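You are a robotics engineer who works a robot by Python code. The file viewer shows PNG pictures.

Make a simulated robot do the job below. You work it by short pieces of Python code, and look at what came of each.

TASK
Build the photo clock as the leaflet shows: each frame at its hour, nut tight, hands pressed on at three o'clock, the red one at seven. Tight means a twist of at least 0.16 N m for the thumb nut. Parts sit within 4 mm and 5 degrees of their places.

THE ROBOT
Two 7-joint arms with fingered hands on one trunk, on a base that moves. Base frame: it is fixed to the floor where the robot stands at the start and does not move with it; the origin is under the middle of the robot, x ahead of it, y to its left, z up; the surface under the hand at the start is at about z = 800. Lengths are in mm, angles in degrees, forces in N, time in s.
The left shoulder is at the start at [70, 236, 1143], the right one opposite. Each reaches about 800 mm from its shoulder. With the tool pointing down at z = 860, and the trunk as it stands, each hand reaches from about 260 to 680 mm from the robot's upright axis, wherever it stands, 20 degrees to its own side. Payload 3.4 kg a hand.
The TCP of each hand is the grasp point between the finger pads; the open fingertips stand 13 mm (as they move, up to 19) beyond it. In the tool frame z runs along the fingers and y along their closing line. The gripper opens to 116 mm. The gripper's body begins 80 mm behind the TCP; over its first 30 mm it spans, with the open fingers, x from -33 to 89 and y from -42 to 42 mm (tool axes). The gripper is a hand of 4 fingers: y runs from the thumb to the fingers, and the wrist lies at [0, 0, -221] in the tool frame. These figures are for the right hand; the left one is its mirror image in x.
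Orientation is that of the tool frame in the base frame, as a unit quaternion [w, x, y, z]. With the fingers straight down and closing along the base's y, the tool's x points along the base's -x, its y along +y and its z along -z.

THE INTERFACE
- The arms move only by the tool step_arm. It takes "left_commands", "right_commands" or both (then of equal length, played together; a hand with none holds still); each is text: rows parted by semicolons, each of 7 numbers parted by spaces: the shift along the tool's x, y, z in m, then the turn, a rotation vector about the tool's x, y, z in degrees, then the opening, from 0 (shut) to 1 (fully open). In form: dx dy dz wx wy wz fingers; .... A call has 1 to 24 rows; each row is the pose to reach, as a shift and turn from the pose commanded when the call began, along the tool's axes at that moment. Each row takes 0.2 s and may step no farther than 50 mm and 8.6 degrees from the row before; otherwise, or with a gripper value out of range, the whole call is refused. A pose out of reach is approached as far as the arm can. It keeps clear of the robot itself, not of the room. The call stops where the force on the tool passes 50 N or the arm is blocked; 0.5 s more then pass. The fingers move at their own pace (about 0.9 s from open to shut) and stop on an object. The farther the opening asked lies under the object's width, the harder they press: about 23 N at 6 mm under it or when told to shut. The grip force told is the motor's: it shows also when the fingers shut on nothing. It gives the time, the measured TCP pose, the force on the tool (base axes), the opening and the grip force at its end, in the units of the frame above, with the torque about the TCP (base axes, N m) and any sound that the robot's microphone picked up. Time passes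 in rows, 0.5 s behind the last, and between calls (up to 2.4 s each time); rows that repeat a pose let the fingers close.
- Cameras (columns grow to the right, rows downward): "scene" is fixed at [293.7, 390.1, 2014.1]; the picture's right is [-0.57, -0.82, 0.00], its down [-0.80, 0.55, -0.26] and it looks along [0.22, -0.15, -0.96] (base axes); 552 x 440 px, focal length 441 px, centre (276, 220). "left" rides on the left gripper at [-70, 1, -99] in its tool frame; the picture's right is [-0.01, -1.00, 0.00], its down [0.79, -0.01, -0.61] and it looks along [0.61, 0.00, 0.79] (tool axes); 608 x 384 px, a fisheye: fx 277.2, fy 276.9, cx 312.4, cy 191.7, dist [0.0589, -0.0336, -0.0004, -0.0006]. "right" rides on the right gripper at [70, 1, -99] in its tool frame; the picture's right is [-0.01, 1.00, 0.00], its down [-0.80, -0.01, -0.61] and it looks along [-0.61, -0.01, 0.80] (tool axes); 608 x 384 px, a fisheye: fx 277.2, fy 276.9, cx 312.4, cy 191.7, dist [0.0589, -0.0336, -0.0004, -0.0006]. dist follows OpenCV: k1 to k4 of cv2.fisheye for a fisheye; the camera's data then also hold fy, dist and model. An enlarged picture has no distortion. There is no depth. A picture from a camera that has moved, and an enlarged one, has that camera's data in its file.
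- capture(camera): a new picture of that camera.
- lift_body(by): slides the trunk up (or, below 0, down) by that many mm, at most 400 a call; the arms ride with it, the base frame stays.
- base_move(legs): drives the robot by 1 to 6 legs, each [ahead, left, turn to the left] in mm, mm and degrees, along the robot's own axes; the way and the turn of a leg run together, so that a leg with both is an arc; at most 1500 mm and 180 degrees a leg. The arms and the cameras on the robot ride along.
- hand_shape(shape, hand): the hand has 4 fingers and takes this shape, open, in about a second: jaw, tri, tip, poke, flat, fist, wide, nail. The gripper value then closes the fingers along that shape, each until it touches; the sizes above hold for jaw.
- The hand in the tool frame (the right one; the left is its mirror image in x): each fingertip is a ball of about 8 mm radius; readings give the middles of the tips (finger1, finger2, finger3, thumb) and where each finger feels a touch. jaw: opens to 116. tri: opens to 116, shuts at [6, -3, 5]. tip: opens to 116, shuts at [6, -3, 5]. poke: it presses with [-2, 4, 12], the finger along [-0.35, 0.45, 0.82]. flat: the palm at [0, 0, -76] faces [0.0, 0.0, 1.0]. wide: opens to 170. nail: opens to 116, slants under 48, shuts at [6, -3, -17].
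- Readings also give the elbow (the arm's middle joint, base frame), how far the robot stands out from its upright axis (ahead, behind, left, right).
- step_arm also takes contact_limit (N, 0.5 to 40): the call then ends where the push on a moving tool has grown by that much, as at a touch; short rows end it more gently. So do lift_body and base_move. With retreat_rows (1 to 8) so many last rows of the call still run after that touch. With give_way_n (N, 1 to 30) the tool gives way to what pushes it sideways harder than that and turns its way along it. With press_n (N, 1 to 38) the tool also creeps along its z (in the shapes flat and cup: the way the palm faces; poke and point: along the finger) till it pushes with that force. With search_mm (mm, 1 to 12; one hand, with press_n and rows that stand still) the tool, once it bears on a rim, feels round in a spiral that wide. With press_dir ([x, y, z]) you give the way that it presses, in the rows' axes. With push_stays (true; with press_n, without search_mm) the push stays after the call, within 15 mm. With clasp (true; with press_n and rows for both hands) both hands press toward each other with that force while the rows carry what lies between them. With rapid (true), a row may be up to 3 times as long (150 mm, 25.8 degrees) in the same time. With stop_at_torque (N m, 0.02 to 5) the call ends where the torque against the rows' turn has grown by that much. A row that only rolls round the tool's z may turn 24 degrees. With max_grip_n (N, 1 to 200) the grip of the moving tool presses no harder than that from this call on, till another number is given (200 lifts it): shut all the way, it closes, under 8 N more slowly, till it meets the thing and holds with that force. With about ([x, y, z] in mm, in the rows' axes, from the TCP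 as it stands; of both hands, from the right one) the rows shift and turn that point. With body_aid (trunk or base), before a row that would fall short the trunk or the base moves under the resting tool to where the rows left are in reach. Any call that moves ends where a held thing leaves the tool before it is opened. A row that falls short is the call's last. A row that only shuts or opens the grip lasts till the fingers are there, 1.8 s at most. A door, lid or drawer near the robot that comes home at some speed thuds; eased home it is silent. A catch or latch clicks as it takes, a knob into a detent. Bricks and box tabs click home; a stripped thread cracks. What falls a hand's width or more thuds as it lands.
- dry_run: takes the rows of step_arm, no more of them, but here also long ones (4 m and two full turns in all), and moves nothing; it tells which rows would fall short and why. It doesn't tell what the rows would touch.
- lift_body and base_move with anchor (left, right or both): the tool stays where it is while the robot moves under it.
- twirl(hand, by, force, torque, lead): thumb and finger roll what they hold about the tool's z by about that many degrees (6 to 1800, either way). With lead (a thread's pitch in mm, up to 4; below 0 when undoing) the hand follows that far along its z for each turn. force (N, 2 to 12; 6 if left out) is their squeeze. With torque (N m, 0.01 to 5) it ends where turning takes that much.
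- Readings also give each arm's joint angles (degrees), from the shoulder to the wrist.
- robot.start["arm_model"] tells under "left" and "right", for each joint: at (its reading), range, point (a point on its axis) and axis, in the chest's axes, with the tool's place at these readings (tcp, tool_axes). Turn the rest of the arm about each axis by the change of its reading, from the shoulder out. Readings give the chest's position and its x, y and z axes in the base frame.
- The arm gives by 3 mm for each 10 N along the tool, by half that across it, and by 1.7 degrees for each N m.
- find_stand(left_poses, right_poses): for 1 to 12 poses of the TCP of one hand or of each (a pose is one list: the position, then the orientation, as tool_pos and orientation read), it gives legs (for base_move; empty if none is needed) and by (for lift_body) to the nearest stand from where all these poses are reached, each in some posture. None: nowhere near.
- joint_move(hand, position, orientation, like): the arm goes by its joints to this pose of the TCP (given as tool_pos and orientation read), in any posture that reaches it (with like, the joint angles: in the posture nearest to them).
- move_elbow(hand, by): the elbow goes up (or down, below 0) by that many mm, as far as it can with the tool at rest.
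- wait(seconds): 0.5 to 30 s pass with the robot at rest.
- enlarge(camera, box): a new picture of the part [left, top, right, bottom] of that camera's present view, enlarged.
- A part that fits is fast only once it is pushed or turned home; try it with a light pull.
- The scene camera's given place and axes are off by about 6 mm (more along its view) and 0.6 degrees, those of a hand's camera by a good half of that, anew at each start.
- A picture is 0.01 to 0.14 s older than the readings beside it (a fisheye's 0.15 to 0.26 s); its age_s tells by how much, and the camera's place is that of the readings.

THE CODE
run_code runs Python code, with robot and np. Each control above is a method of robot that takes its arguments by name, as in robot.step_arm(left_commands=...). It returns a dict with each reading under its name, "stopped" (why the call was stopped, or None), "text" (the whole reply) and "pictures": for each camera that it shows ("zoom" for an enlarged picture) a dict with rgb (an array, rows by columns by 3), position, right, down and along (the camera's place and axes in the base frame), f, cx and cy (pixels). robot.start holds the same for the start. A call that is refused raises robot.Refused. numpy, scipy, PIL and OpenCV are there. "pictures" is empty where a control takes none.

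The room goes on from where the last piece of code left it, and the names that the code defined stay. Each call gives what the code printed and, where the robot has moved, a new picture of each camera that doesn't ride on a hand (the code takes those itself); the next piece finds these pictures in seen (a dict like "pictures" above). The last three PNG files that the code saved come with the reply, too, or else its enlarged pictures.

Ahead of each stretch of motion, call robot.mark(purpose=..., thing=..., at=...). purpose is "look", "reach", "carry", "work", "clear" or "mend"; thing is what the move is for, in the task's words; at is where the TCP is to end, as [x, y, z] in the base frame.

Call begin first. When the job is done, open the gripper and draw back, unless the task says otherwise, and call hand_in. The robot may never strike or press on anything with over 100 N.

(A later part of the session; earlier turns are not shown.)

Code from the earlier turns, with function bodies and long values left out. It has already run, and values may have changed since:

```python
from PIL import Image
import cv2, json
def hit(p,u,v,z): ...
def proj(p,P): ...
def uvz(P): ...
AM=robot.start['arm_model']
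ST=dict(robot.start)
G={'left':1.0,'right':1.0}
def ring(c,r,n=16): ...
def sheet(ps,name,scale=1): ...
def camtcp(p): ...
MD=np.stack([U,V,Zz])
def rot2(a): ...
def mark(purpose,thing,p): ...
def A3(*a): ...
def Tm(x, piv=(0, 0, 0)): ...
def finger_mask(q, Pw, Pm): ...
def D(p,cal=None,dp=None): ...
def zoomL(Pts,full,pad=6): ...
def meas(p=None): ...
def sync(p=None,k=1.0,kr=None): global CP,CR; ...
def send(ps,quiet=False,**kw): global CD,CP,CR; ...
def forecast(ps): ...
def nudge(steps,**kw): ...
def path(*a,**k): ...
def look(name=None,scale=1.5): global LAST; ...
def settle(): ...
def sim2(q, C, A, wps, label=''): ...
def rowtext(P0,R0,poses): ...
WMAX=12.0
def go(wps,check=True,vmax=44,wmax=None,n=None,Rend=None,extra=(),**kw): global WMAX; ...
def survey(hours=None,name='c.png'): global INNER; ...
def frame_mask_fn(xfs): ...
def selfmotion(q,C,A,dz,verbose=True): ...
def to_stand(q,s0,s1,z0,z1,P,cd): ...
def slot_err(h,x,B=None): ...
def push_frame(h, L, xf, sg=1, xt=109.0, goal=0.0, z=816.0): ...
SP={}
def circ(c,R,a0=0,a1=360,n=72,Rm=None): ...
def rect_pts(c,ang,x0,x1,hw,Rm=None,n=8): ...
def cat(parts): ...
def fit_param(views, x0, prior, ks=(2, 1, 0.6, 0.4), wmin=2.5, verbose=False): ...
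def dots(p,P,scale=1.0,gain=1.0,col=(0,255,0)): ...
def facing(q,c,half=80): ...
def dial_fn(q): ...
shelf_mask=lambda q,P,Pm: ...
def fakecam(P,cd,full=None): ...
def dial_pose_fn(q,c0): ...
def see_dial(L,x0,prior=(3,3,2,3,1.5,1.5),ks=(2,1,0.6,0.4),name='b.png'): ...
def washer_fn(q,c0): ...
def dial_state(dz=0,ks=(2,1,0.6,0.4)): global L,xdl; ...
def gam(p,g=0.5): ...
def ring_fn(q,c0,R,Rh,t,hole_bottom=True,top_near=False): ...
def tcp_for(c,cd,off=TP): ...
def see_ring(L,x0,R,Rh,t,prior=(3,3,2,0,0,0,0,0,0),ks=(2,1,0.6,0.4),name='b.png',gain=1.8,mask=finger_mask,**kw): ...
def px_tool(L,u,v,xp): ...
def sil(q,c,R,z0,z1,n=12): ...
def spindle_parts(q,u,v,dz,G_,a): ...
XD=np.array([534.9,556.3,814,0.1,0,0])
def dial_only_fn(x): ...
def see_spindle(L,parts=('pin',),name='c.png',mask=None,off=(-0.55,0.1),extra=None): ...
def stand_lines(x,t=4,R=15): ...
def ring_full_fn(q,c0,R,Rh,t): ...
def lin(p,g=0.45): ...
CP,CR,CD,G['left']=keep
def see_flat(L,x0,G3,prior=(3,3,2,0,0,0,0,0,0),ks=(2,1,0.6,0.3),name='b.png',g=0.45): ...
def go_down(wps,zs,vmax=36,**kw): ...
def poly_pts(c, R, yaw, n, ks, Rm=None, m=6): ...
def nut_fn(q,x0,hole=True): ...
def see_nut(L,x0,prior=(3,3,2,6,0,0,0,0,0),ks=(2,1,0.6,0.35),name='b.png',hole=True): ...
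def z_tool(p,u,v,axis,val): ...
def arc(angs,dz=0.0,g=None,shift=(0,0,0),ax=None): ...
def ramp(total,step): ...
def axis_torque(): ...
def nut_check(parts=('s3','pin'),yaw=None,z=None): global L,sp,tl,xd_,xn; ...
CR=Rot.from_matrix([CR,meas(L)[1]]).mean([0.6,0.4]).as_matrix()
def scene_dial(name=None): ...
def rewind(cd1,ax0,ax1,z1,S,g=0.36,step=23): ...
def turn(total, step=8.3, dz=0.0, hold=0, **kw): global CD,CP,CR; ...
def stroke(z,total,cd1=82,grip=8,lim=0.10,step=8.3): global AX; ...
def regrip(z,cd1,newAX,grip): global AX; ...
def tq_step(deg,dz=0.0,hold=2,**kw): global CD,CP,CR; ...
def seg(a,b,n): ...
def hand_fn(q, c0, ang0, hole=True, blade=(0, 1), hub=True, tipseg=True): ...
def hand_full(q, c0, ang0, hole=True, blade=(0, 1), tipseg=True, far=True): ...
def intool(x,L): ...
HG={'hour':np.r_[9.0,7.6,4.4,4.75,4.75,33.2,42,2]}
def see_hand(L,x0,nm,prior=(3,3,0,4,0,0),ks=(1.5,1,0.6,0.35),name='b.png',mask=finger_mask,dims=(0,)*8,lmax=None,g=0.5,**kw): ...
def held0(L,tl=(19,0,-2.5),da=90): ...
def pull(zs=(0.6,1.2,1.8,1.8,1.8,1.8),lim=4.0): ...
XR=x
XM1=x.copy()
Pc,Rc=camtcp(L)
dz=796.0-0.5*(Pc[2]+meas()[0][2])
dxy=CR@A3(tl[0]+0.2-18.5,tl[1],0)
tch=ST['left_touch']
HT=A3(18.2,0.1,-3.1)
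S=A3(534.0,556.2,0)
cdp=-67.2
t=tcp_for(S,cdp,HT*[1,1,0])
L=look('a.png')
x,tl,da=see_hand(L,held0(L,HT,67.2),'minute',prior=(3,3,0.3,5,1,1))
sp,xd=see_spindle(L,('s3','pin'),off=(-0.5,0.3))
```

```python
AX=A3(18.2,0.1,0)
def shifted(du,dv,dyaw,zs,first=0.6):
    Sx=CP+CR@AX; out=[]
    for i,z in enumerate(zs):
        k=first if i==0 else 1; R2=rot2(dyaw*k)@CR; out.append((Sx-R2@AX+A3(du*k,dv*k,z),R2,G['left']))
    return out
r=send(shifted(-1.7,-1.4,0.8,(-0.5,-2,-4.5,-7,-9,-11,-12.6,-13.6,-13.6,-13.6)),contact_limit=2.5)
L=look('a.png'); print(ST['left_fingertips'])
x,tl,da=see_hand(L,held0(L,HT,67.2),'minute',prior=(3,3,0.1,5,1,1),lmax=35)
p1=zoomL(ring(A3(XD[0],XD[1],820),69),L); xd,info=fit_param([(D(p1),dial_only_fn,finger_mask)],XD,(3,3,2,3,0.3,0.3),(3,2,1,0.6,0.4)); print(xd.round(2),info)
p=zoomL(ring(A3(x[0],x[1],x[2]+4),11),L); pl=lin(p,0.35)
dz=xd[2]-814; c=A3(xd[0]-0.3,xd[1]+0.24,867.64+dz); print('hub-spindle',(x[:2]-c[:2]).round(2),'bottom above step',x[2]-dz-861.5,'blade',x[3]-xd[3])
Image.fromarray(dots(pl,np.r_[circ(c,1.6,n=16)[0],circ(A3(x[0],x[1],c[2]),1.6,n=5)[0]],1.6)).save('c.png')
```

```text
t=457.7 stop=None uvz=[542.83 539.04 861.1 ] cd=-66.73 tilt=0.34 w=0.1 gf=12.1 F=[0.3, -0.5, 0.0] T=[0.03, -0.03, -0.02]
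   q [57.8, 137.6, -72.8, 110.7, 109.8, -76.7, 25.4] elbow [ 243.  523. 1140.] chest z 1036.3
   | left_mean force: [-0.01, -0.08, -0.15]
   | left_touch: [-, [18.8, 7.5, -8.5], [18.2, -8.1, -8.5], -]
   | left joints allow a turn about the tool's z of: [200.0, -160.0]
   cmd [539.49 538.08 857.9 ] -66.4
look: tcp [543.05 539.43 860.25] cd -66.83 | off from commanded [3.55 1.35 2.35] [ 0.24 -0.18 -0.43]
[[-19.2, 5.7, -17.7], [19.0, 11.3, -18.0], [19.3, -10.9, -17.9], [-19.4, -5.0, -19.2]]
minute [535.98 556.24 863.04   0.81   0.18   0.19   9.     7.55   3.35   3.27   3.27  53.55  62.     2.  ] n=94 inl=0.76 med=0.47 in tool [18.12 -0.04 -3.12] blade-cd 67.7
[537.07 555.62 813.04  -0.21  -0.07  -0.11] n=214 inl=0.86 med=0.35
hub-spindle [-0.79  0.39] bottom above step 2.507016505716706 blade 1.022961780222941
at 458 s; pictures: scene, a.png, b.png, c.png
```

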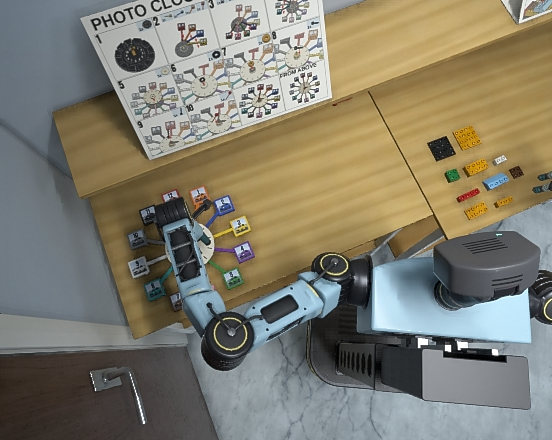

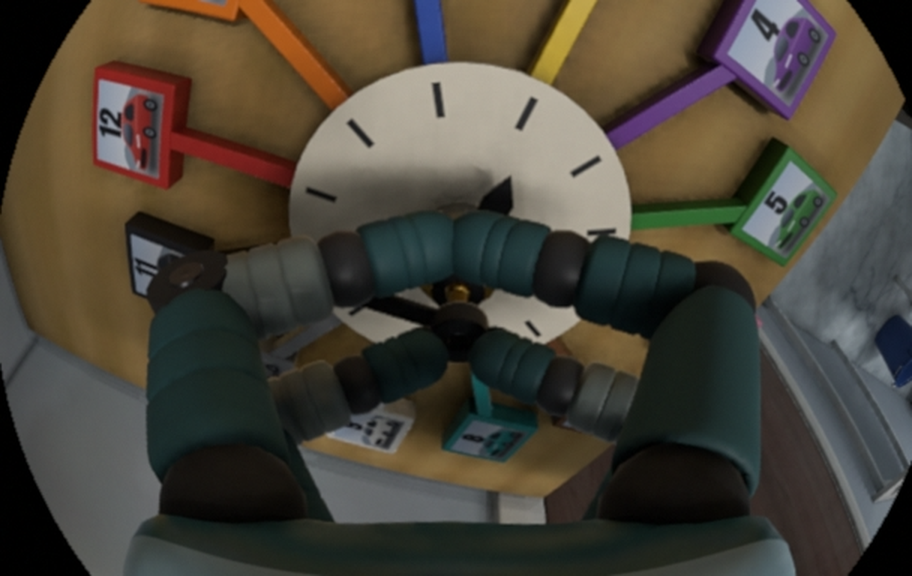

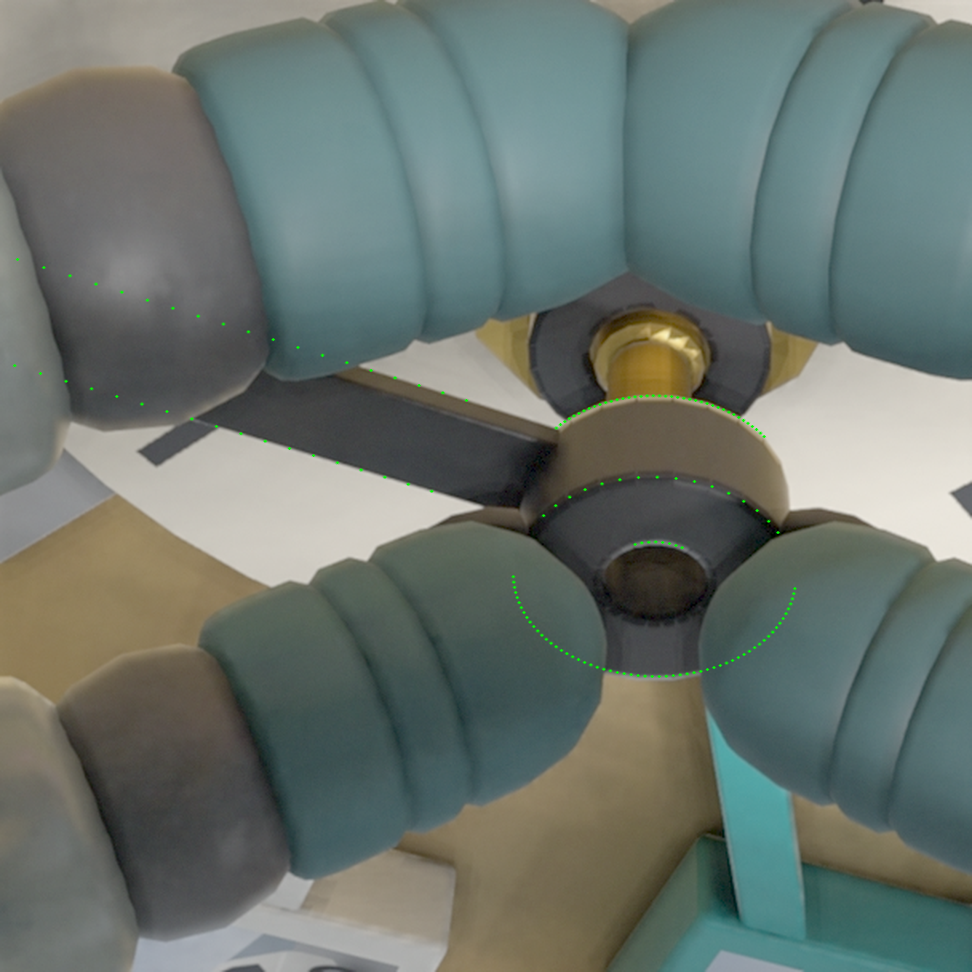

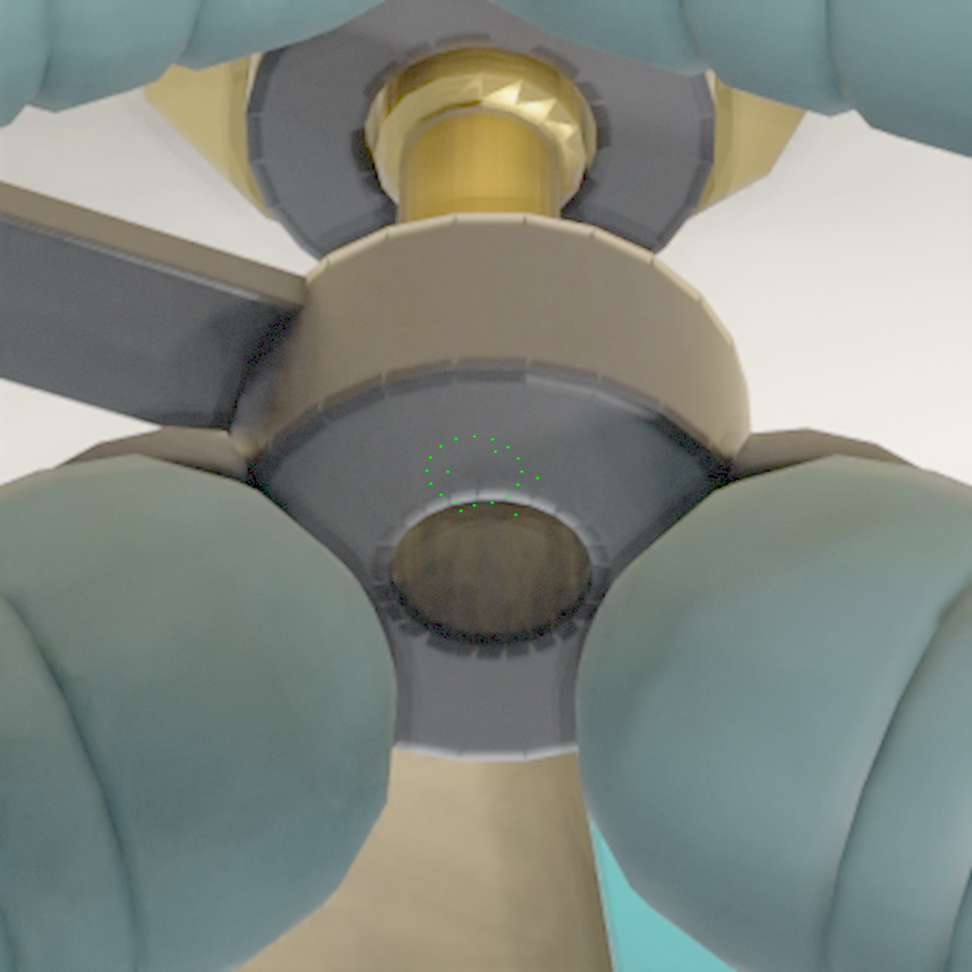

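```python
mark('work','long black minute hand',(CP[0],CP[1],847))
r=send(shifted(0.65,-0.4,-0.4,(-0.3,-1,-1.8,-2.6,-3.4,-4.3,-5.5,-7,-8.4,-8.4,-8.4),first=1),contact_limit=2.5,max_grip_n=18)
L=look('a.png'); print(ST['left_fingertips'])
x,tl,da=see_hand(L,held0(L,HT,67.2),'minute',prior=(3,3,0.1,5,1,1),lmax=35)
sp,xd=see_spindle(L,('pin',),off=(-0.3,0.24)); print('hub-spindle',(x[:2]-sp[:2]).round(2),'above seat',x[2]-sp[2]-851.25,'blade-dial',x[3]-xd[3])
```

```text
t=460.1 stop=None uvz=[543.2 538.2 851. ] cd=-67.22 tilt=0.26 w=0.1 gf=18.0 F=[0.1, -0.1, -0.4] T=[-0.05, -0.03, -0.02]
   q [57.8, 137.0, -74.0, 110.9, 109.2, -75.5, 25.3] elbow [ 245.  522. 1141.] chest z 1036.3
   | left_mean force: [0.29, -0.31, -0.35]
   | left_touch: [-, [19.3, 8.0, -9.0], [19.3, -8.0, -9.4], -]
   | left joints allow a turn about the tool's z of: [200.0, -160.0]
   cmd [540.03 537.63 849.5 ] -66.8
look: tcp [543.09 540.18 851.21] cd -67.19 | off from commanded [3.06 2.54 1.71] [ 0.26 -0.09 -0.39]
[[-19.3, 5.9, -19.4], [19.0, 11.3, -18.0], [19.3, -10.9, -17.9], [-19.2, -4.2, -19.1]]
minute [535.91 557.78 854.49   0.94   1.22   1.55   9.     7.55   3.35   3.27   3.27  53.55  62.     2.  ] n=92 inl=0.92 med=0.40 in tool [18.22 -0.05 -3.13] blade-cd 68.11
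dial [536.36 557.47 813.25   0.04  -0.05  -0.02] n=183 inl=0.91 med=0.35
spindle [536.09 557.63] dz -0.75 n=48 inl=0.81 med=0.43 from dial [-0.27  0.15]
hub-spindle [-0.18  0.15] above seat 3.991555845797393 blade-dial 0.9017266680802429
at 460 s; pictures: scene, a.png, b.png, c.png
```

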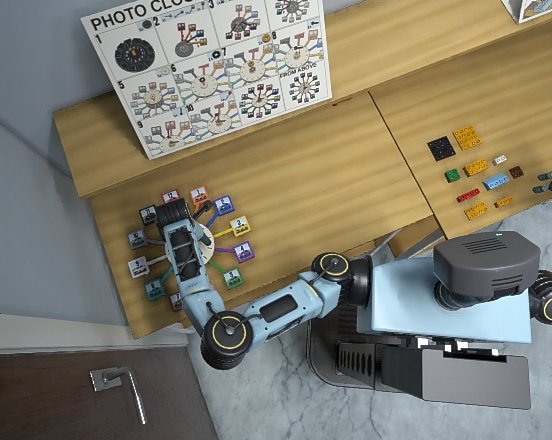

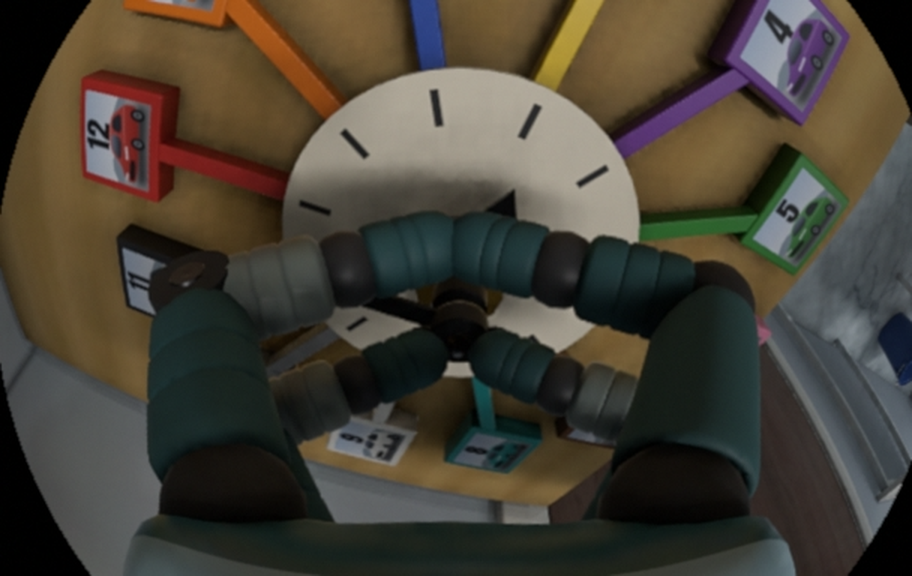

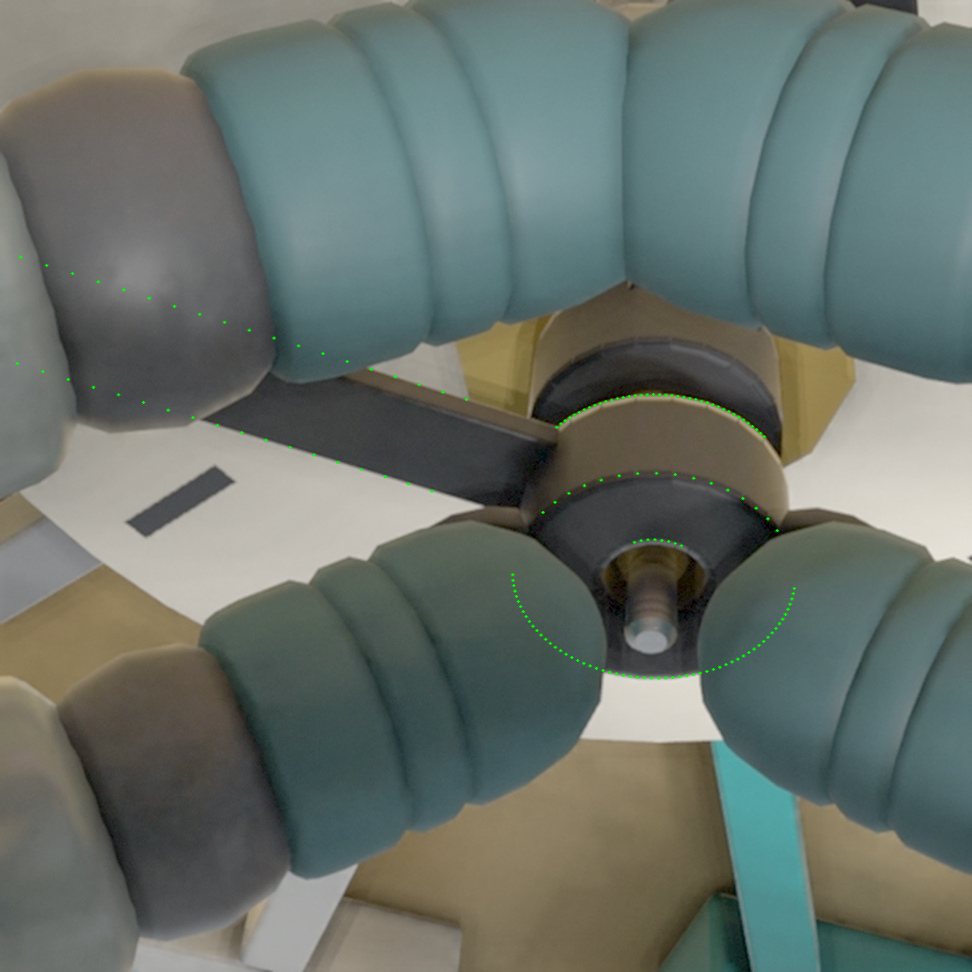

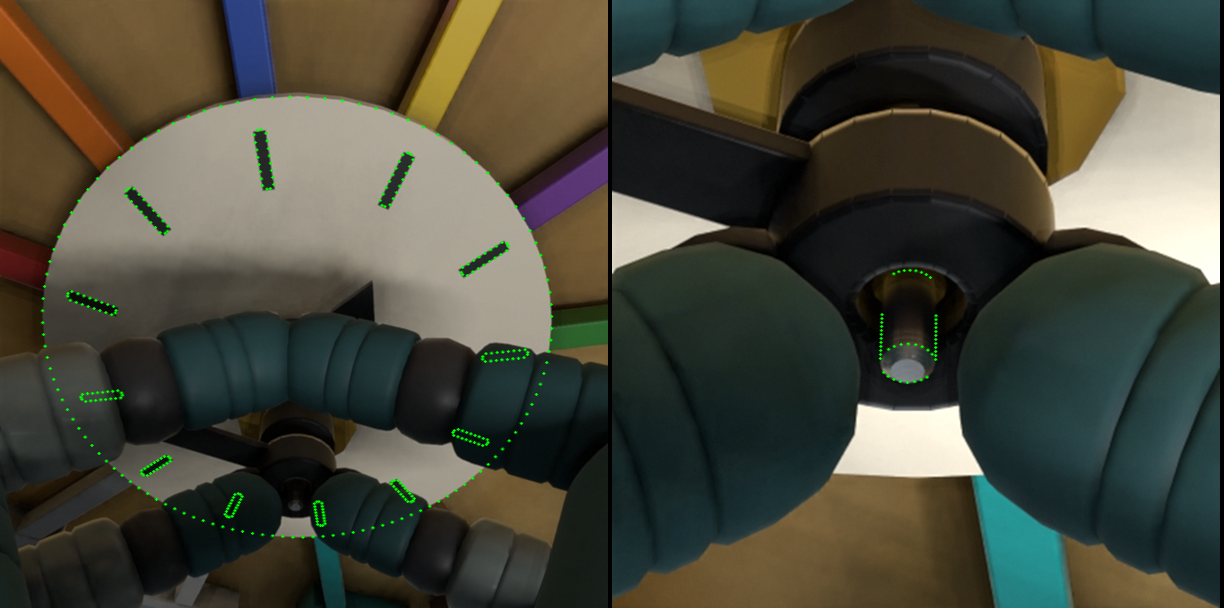

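```python
r=send(shifted(0.1,-0.1,-0.2,(-1,-2.2,-3.2,-4,-4.7,-5.4,-6,-6.6,-7.2,-7.2,-7.2),first=1),contact_limit=5.0)
if 'snap' in r['text']:
    r=pull(lim=3.5)
L=look('a.png'); print(ST['left_fingertips'])
x,tl,da=see_hand(L,held0(L,HT,67.2),'minute',prior=(3,3,0.1,5,0.5,0.5),lmax=35)
sp,xd=see_spindle(L,('pin',),off=(-0.3,0.2)); print('hub-spindle',(x[:2]-sp[:2]).round(2),'above seat',x[2]-sp[2]-851.25,'blade-dial',x[3]-xd[3])
```

```text
t=462.3 stop=stopped in row 9 (left hand): the force on the tool changed by as much as was asked; the commanded pose now lies on the row's line, as far along as the tool got uvz=[543.71 539.73 847.6 ] cd=-67.22 tilt=0.26 w=0.1 gf=17.9 F=[-1.6, 0.4, 1.0] T=[0.0, -0.02, 0.0]
   q [57.7, 136.7, -74.6, 110.9, 108.9, -74.9, 25.4] elbow [ 246.  525. 1140.] chest z 1036.2
   | left_touch: [-, [20.2, 8.7, -9.1], [19.2, -8.2, -9.0], -]
   | left joints allow a turn about the tool's z of: [200.0, -160.0]
   | heard: snap
   | stopped in row 9 (left hand): the force on the tool changed by as much as was asked; the commanded pose now lies on the row's line, as far along as the tool got
   cmd [543.71 539.73 847.6 ] -67.22
t=463.9 stop=stopped in row 5 (left hand): the force on the tool changed by as much as was asked; the commanded pose now lies on the row's line, as far along as the tool got uvz=[543.89 539.87 848.1 ] cd=-67.22 tilt=0.23 w=0.1 gf=17.5 F=[0.9, -1.0, -2.6] T=[-0.07, -0.01, -0.01]
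   q [57.9, 136.9, -74.6, 110.9, 109.0, -74.9, 25.2] elbow [ 246.  525. 1140.] chest z 1036.3
   | left_mean force: [-1.49, -0.31, -2.09]
   | left_touch: [-, [19.2, 8.8, -8.7], [18.7, -9.2, -9.0], -]
   | left joints allow a turn about the tool's z of: [200.0, -160.0]
   | stopped in row 5 (left hand): the force on the tool changed by as much as was asked; the commanded pose now lies on the row's line, as far along as the tool got
   cmd [543.89 539.87 848.1 ] -67.22
look: tcp [543.22 539.76 848.47] cd -67.25 | off from commanded [-0.66 -0.11  0.37] [ 0.21 -0.15 -0.25]
[[-19.3, 5.9, -19.4], [19.4, 10.5, -16.6], [18.8, -11.3, -16.6], [-19.2, -4.2, -19.1]]
minute [535.85 555.86 851.8    0.03   0.14   0.01   9.     7.55   3.35   3.27   3.27  53.55  62.     2.  ] n=91 inl=0.76 med=0.49 in tool [17.64 -0.28 -3.12] blade-cd 67.31
dial [535.88 555.91 813.94  -0.08  -0.     0.01] n=176 inl=0.91 med=0.35
spindle [535.75 556.  ] dz -0.06 n=44 inl=0.82 med=0.49 from dial [-0.13  0.1 ]
hub-spindle [ 0.1  -0.15] above seat 0.6079199842109801 blade-dial 0.10999879898170434
at 464 s; pictures: scene, a.png, b.png, c.png
```

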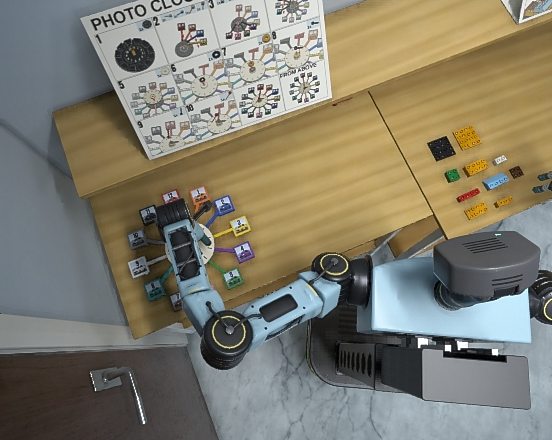

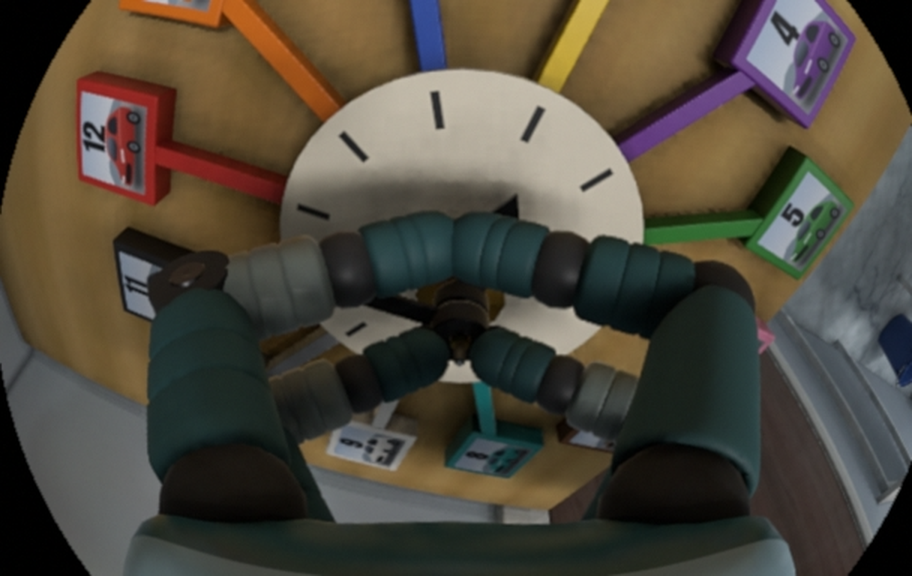

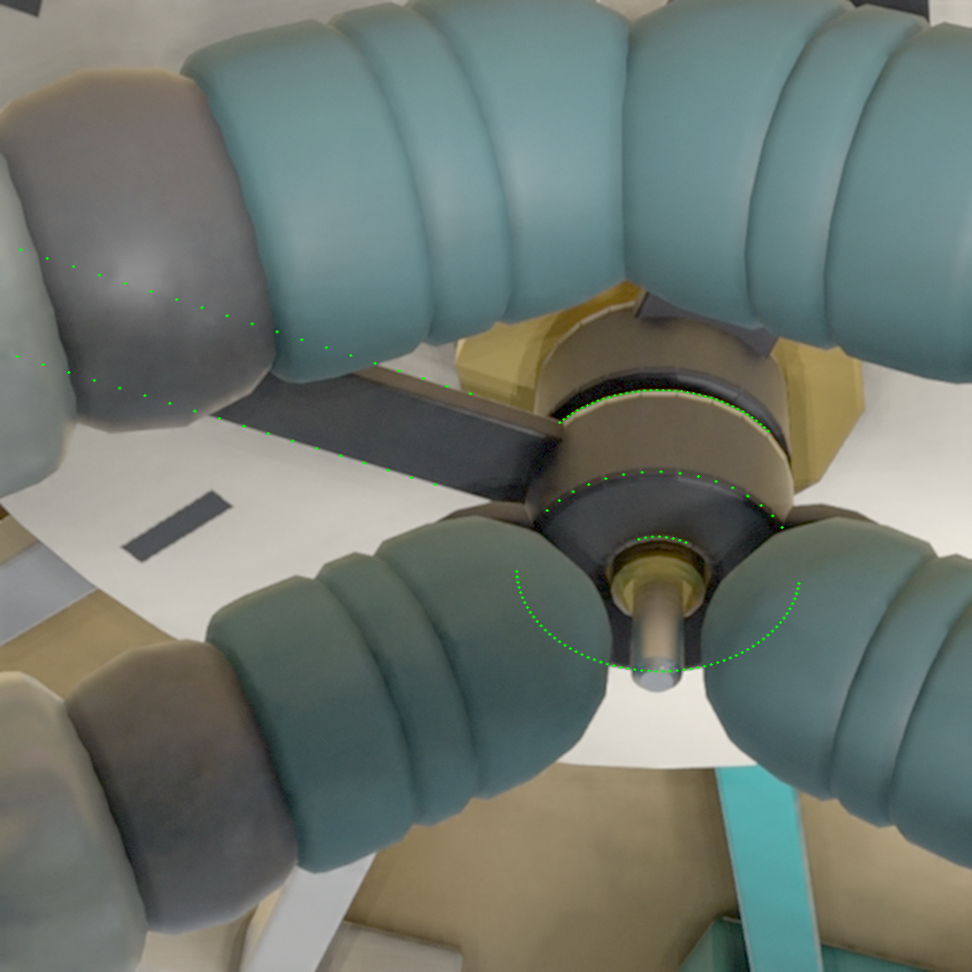

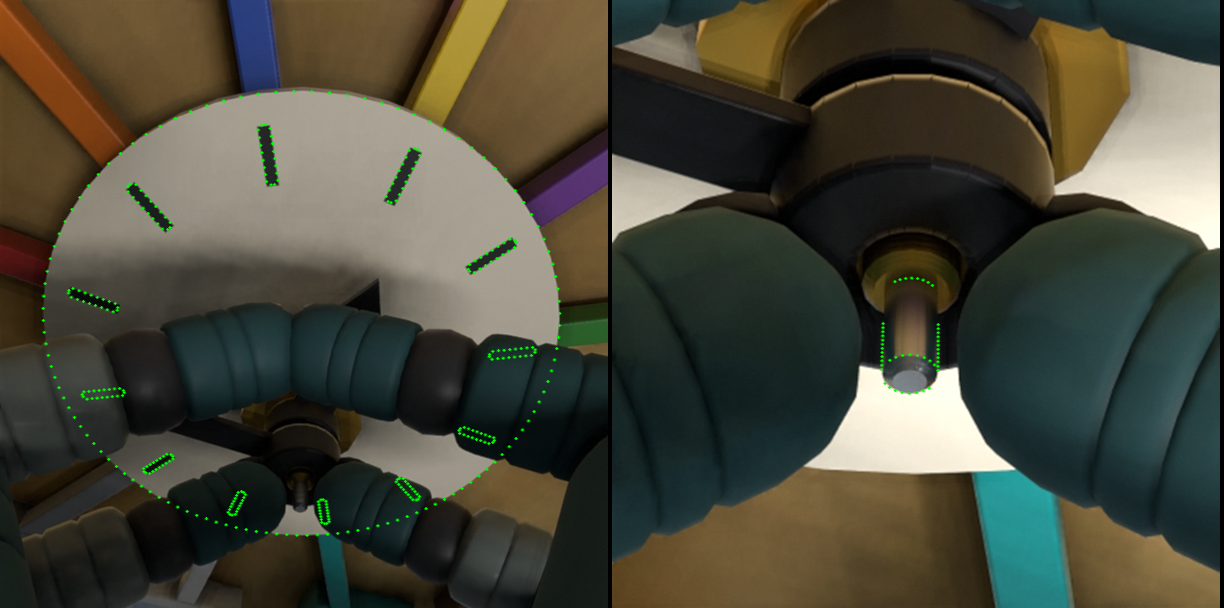

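```python
ims=[]
for k in('r5','r6'):
    p=lin(SP[k],0.6); ims.append(np.array(Image.fromarray(p['rgb'].astype(np.uint8)).resize((800,800),Image.LANCZOS)))
sheet(ims,'a.png')
p=lin(SP['r4'],0.6); q=D(p); x=XR
P=[circ(A3(x[0],x[1],800+h),r_,n=36)[0] for h,r_ in((0,9),(8.2,9),(10,5),(11,0.3))]
Image.fromarray(dots(p,np.concatenate(P),1.6)).save('b.png')
cdr=-91-112.5; t1=tcp_for(XR[:2],cdr,A3(18.5,0,0)); print(t1)
wps=[(CP[0],CP[1],862,CD,0.26),(CP[0]+4,CP[1]-6,872,CD-2,0.26),(570,470,868,-85,0.26),(635,330,838,-135,0.26),(730,80,824,-195,0.26),(t1[0],t1[1],808,cdr,0.26),(t1[0],t1[1],797,cdr,0.26)]
ps=path(wps,44,WMAX,None,None); c,qs=forecast(ps)
print(robot.dry_run(left_commands=rowtext(CP,CR,ps[::2][:11]+[ps[-1]]))['text'][:1200])
```

```text
[770.86993502  -1.33078028]
forecast: rows 23 shelf clearance 21 at [ 609.  386. 1071.] max v 592 q7 -67..25 end q [ 78.  18. -62.  41.  64. -97. -67.] elbow [544. 201. 994.] err 0.0
every row is in reach
left fingertips at the last pose, as now bent (base frame): [[734.0, -150.0, 815.0], [762.0, -175.0, 813.0], [775.0, -158.0, 814.0], [739.0, -142.0, 815.0]]
at 464 s; pictures: scene, a.png, b.png
```

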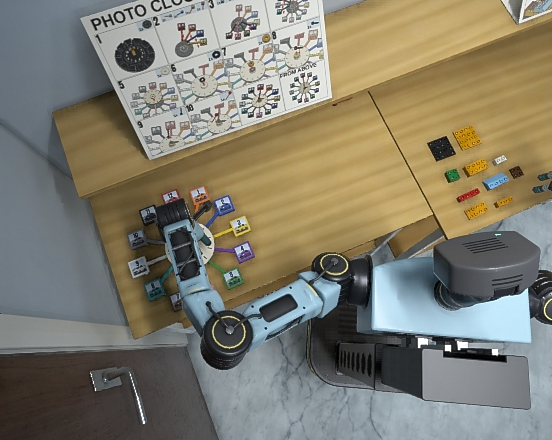

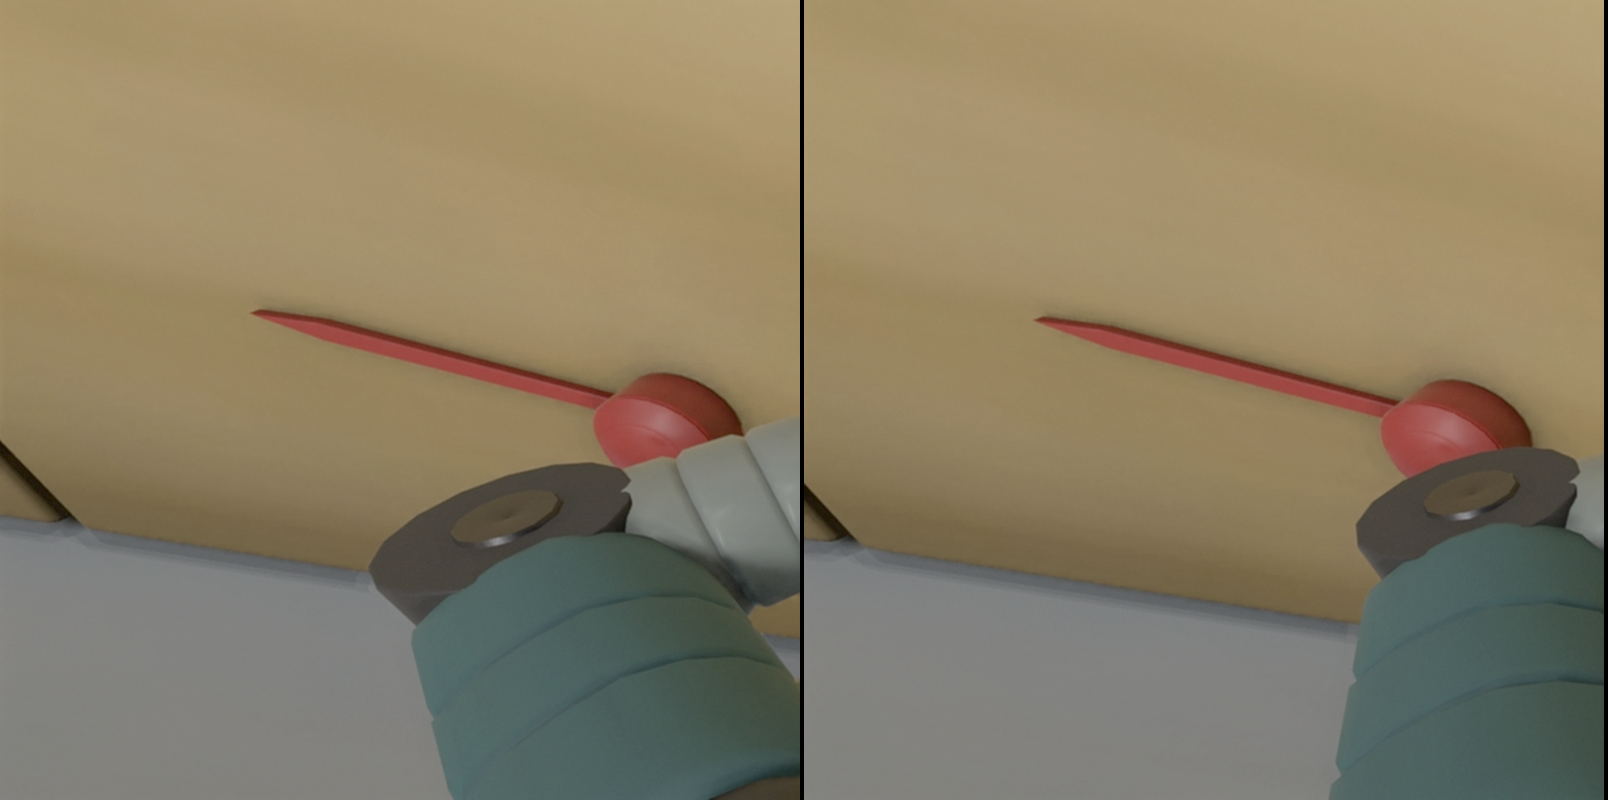

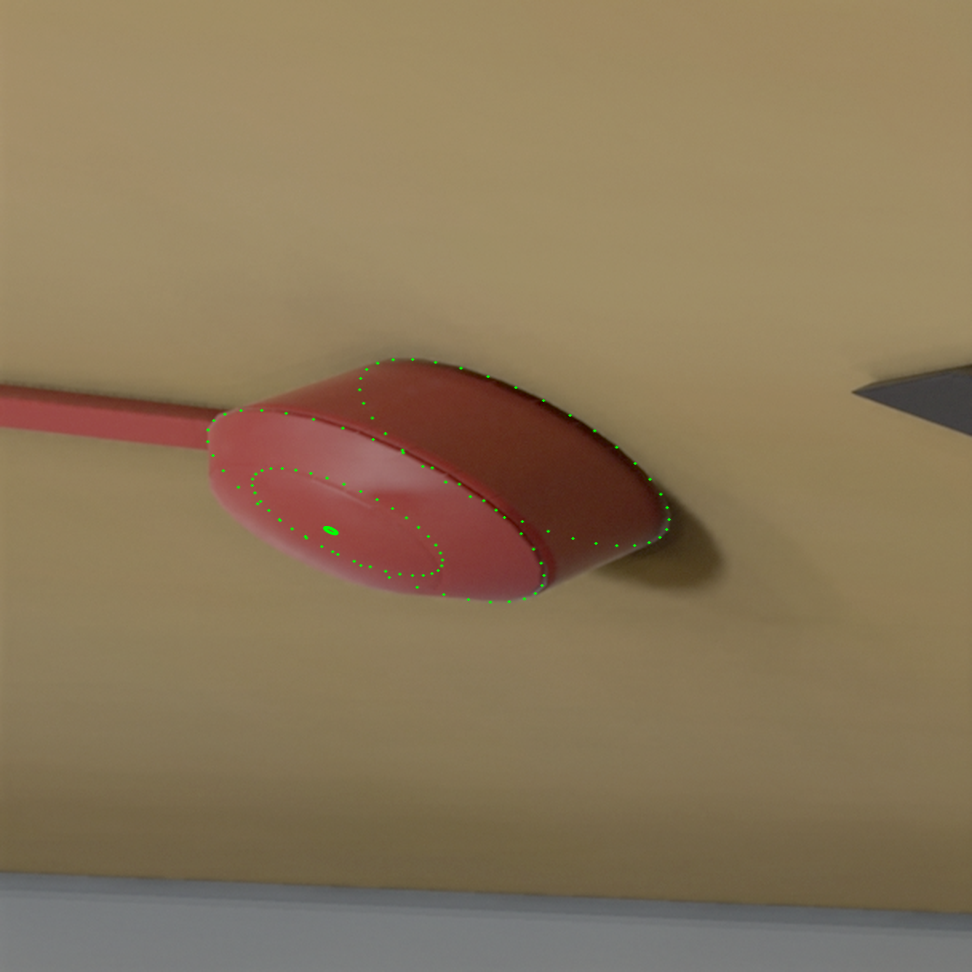

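```python
def red_fn(q,c0,ang0,blade=(0,1),tipseg=True):
    a=np.degrees(np.arctan2(q['position'][1]-c0[1],q['position'][0]-c0[0])); side=np.sign(np.sin(np.radians(a-ang0)))
    def fn(x):
        Rm,tt=Tm(x[:6]); Rn=Rm@rot2(-x[3]); c=lambda z:Rm@A3(0,0,z)+tt; R,h,Rh,w0,w1,L1,L2,t=x[6:14]
        P=[circ(c(h),R,a-75,a+75,40,Rn),circ(c(0),R,a-55,a+55,44,Rn),circ(c(h),R,a+90,a+125,10,Rn),circ(c(h),R,a+235,a+270,10,Rn)]
        for s in(-1,1):
            d=Rn@A3(np.cos(np.radians(a+s*85)),np.sin(np.radians(a+s*85)),0)*R; P.append(seg(c(2.5)+d,c(h-0.5)+d,6))
        W=lambda p:Rm@np.array(p,float)+tt; l0=R+3+blade[0]*(L1-R-3); l1=R+3+blade[1]*(L1-R-3); wf=lambda l:w0+(w1-w0)*(l-R)/(L1-R)
        P+=[seg(W([l0,side*wf(l0),0]),W([l1,side*wf(l1),0]),30),seg(W([l0,-side*wf(l0),t]),W([l1,-side*wf(l1),t]),30)]
        if tipseg: P+=[seg(W([L1,side*w1,0]),W([L2,0,0]),6),seg(W([L1,-side*w1,t]),W([L2,0,t]),6)]
        return cat(P)
    return fn
p=lin(SP['r6'],0.6); q=D(p); tp=hit(q,(1035-804)*0.76,320*0.76,802); c=hit(q,(1440-804)*0.76,443*0.76,809.5); ang=np.degrees(np.arctan2(*(tp-c)[1::-1])); print(c,tp,ang,np.linalg.norm((tp-c)[:2]))
x0=np.r_[c[:2],800,ang,0,0,9,8,0,1.5,1.5,50,58,2]; fn=red_fn(q,c,ang); x,info=fit_param([(q,fn,finger_mask)],x0,(3,3,0,4,0,0,0.2,0.5,0,1,1,3,3,0),(2.5,1.5,1,0.6)); print(x.round(2),info); XR=x; HG['red']=x[6:].copy()
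Image.fromarray(dots(p,fn(x)[0],1.6)).save('c.png')
assert abs(x[3]+92)<4 and abs(x[0]-787)<4 and abs(x[1]+7)<5
mark('clear','long black minute hand',CP+A3(0,0,22))
r=nudge([(0,0,-0.5,0,0.26)],quiet=True); print(ST['left_fingertips'],r['text'].count('heard'))
assert not r['stopped'] and min(abs(t[1]) for t in ST['left_fingertips'])>18
cdr=XR[3]-112.5; t1=tcp_for(XR[:2],cdr,A3(18.5,0,0))
mark('reach','red hand',(t1[0],t1[1],797))
r=go([(CP[0],CP[1],861,CD,0.26),(CP[0]+4,CP[1]-6,871,CD-2,0.26),(568,470,866,-85,0.26),(635,330,836,-135,0.26),(730,80,824,-195,0.26),(t1[0]+2,t1[1],812,cdr,0.26)])
settle(); L=look('a.png'); print(ST['left_fingertips'])
def see_red(L,x0,prior=(3,3,0,4,0,0),ks=(2.5,1.5,1,0.6,0.35),name='b.png',dims=(0,)*8,lmax=61,**kw):
    x0=np.r_[x0[:6],HG['red']]; c=A3(*x0[:3]); Rr=rot2(x0[3])
    p=lin(zoomL([c+Rr@A3(a,b,z) for a in(-13,lmax) for b in(-12,12) for z in(0,11)],L),0.6); q=D(p); fn=red_fn(q,c,x0[3],**kw)
    x,info=fit_param([(q,fn,finger_mask)],x0,tuple(prior)+tuple(dims),ks); tl,da=intool(x,L); print('red',x.round(2),info,'in tool',tl.round(2),'blade-cd',round(da,2))
    if name: Image.fromarray(dots(p,fn(x)[0],1.6)).save(name)
    return x,tl,da
x,tl,da=see_red(L,XR,ks=(4,2.5,1.5,1,0.6,0.35))
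```

```text
[783.13208262  -6.3492541  809.5       ] [780.97808971 -64.62626553 802.        ] -92.11676174640658 58.316805007916805
[785.7   -7.02 800.   -96.47   0.     0.     8.52   8.42   0.     0.13  -0.32  49.68  58.68   2.  ] n=169 inl=0.71 med=0.92
Traceback (most recent call last):
  File "code202", line 17, in <module>
    assert abs(x[3]+92)<4 and abs(x[0]-787)<4 and abs(x[1]+7)<5
           ^^^^^^^^^^^^^^^^^^^^^^^^^^^^^^^^^^^^^^^^^^^^^^^^^^^^
AssertionError
at 464 s; pictures: c.png
```

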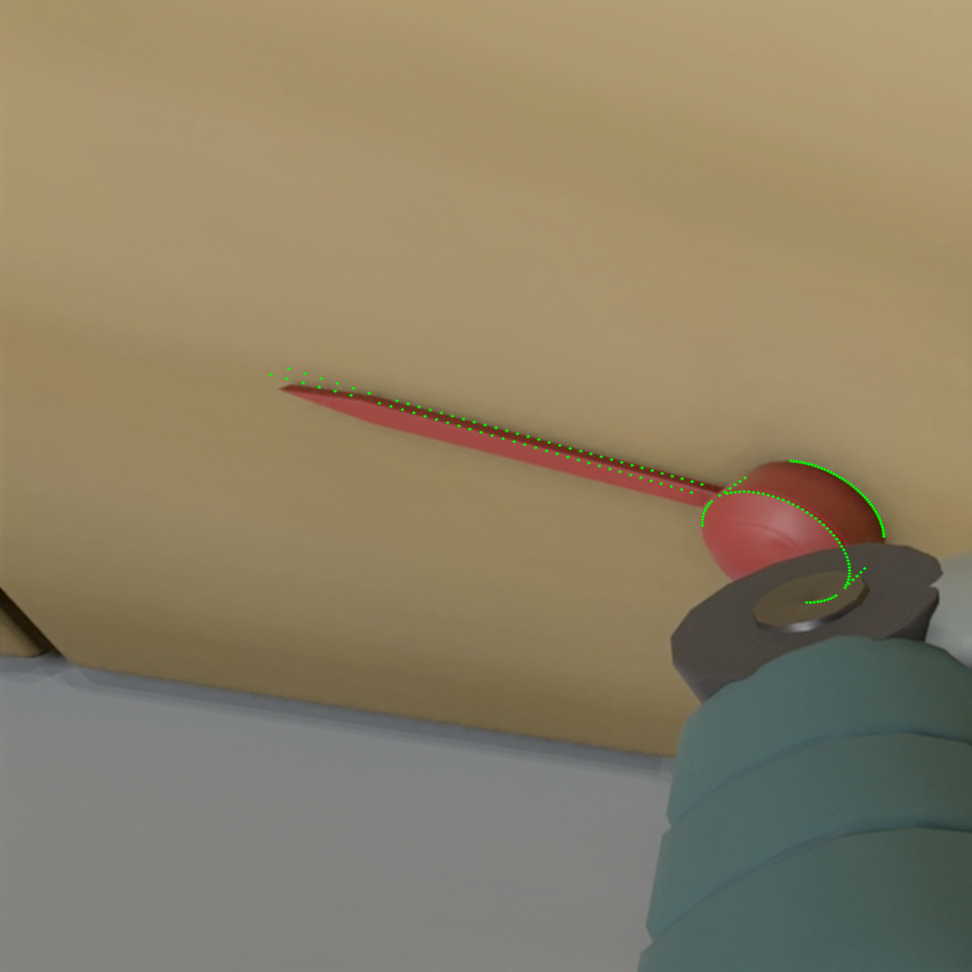

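```python
ims=[]
for k,(uu,vv) in(('r6',((1035-804)*0.76,320*0.76)),('r5',(251*0.76,313*0.76))):
    p=lin(SP[k],0.6); q=D(p); tp=hit(q,uu,vv,802); c=A3(tp[0]+5,tp[1]+57.8,800)
    x0=np.r_[c,-95,0,0,9,8,0,1.5,1.5,49.5,58,2]; fn=red_fn(q,c,-95); x,info=fit_param([(q,fn,finger_mask)],x0,(2,2,0,2,0,0,0.05,0.3,0,0.3,0.3,2,1,0),(1.2,0.8,0.5)); print(x.round(2),info); ims.append(dots(p,fn(x)[0],1.3))
    if k=='r6': XR=x; HG['red']=x[6:].copy()
sheet(ims,'a.png')
```

```text
[786.28  -7.23 800.   -94.98   0.     0.     8.95   8.22   0.     1.36   1.37  49.42  57.42   2.  ] n=164 inl=0.91 med=0.25
[785.66  -5.09 800.   -94.97   0.     0.     8.95   8.27   0.     1.35   1.35  49.39  57.51   2.  ] n=139 inl=0.94 med=0.25
at 464 s; pictures: a.png
```

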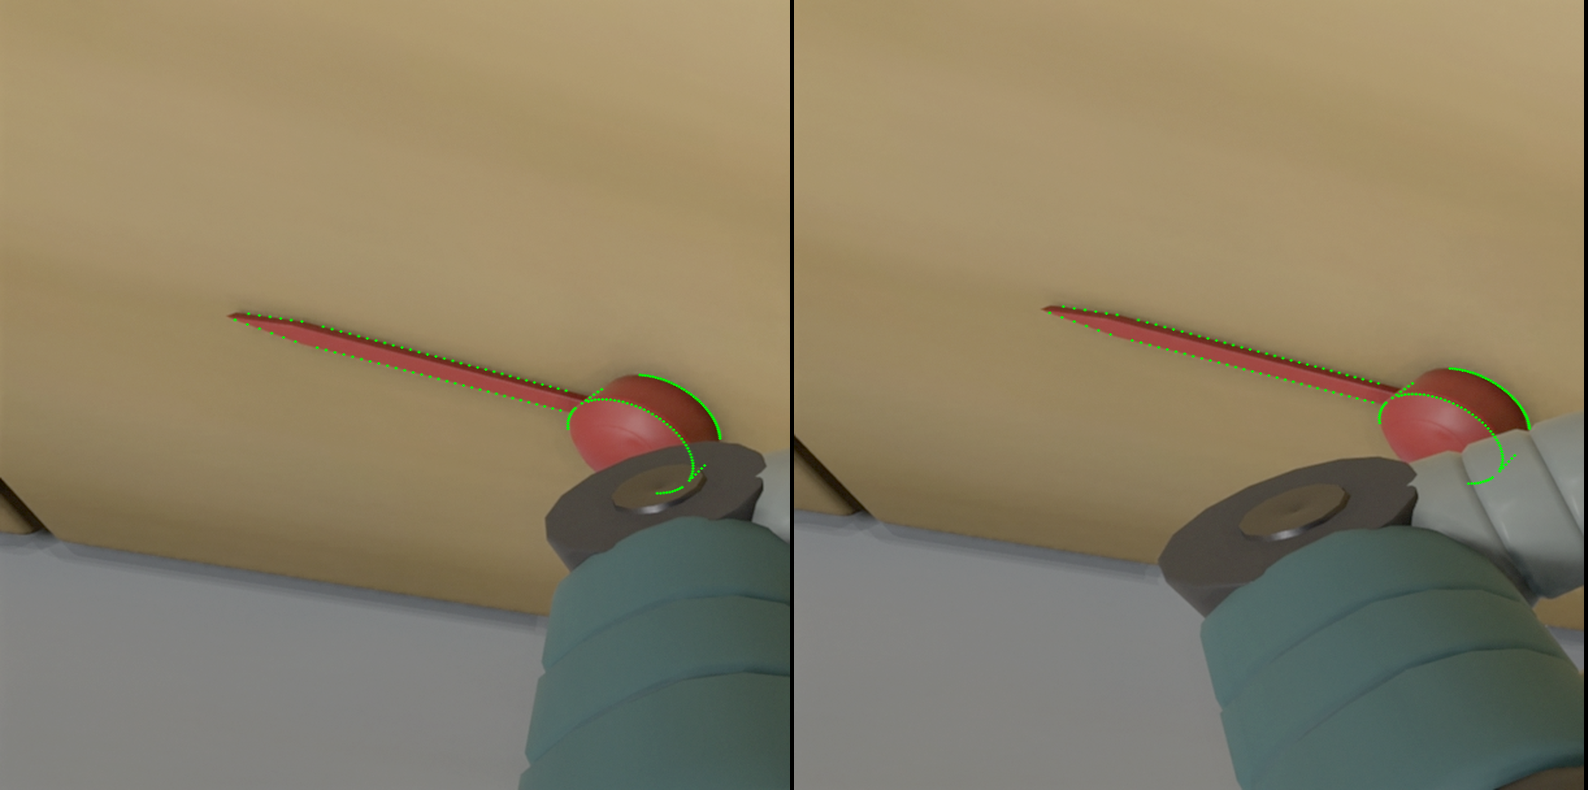

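```python
print(AM['left']['range'])
im=np.ascontiguousarray(np.array(Image.fromarray(gam(L,0.5)).resize((1216,768),Image.LANCZOS))); q=D(L); Pc,Rc=camtcp(L)
for da,col in((112.5,(255,0,0)),(67.5,(0,255,0)),(22.5,(0,128,255)),(157.5,(255,255,0))):
    x=held0(L,(18.2,0,-3.1),da); P=np.array([x[:3]+rot2(x[3])@A3(s,0,1) for s in np.arange(10,58,2.0)])
    for a in proj(q,P)*2: cv2.circle(im,(int(a[0]),int(a[1])),1,col,-1)
Image.fromarray(im[200:700,250:950]).resize((1400,1000),Image.LANCZOS).save('a.png')
q0=ST['left_joint angles']; C=uvz(ST['chest position']); A=MD@np.array(ST['chest axes']).T
for da in(112.5,67.5):
    c0=-95-da; c1=150-da; t0=tcp_for((786,-6.5),c0,A3(18.3,0,0)); t=tcp_for((535,556.3),c1,A3(18.3,0,0))
    qq=sim2(q0,C,A,[(570,470,866,-85),(635,330,836,-135),(t0[0],t0[1],797,c0),(635,330,836,(c0+c1)/2),(t[0],t[1],872,c1),(t[0],t[1],858,c1)],str(da))
```

```text
[[-66.0, 170.0], [-23.0, 147.0], [-147.0, 147.0], [2.0, 144.0], [-164.0, 164.0], [-115.0, 115.0], [-172.0, 172.0]]
112.5 [570. 470. 866. -85.] q [ 56. 130. -65. 116. 108. -80.  21.] elbow [ 274.  529. 1133.] shelf 39 err 0.0
112.5 [ 635.  330.  836. -135.] q [ 52. 101. -52. 114.  96. -87.  -1.] elbow [ 395.  518. 1068.] shelf 21 err 0.1
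112.5 [ 770.    2.  797. -208.] q [ 79.  19. -64.  41.  66. -96. -71.] elbow [542. 204. 997.] shelf 28 err 0.0
112.5 [635. 330. 836. -85.] q [ 45. 102. -47. 114.  97. -86.  48.] elbow [ 395.  517. 1076.] shelf 26 err 0.1
112.5 [550. 567. 872.  38.] q [ 46. 138. -70. 103. 119. -73. 121.] elbow [ 260.  511. 1171.] shelf 22 err 0.0
112.5 [550. 567. 858.  38.] q [ 46. 137. -72. 103. 118. -71. 122.] elbow [ 263.  513. 1168.] shelf 61 err 0.0
67.5 [570. 470. 866. -85.] q [ 56. 130. -65. 116. 108. -80.  21.] elbow [ 274.  529. 1133.] shelf 39 err 0.0
67.5 [ 635.  330.  836. -135.] q [ 52. 101. -52. 114.  96. -87.  -1.] elbow [ 395.  518. 1068.] shelf 21 err 0.1
67.5 [ 769.  -12.  797. -162.] q [ 79.  15. -62.  36.  64. -96. -27.] elbow [ 538.  186. 1000.] shelf 28 err 0.0
67.5 [635. 330. 836. -40.] q [ 41. 103. -43. 114.  98. -85.  93.] elbow [ 395.  517. 1081.] shelf 26 err 0.0
67.5 [537. 574. 872.  82.] q [ 44. 141. -72. 104. 122. -70. 163.] elbow [ 255.  503. 1183.] shelf 23 err 0.0
67.5 [537. 574. 858.  82.] q [ 44. 140. -74. 104. 121. -68. 164.] elbow [ 258.  505. 1180.] shelf 72 err 0.0
at 464 s; pictures: a.png
```

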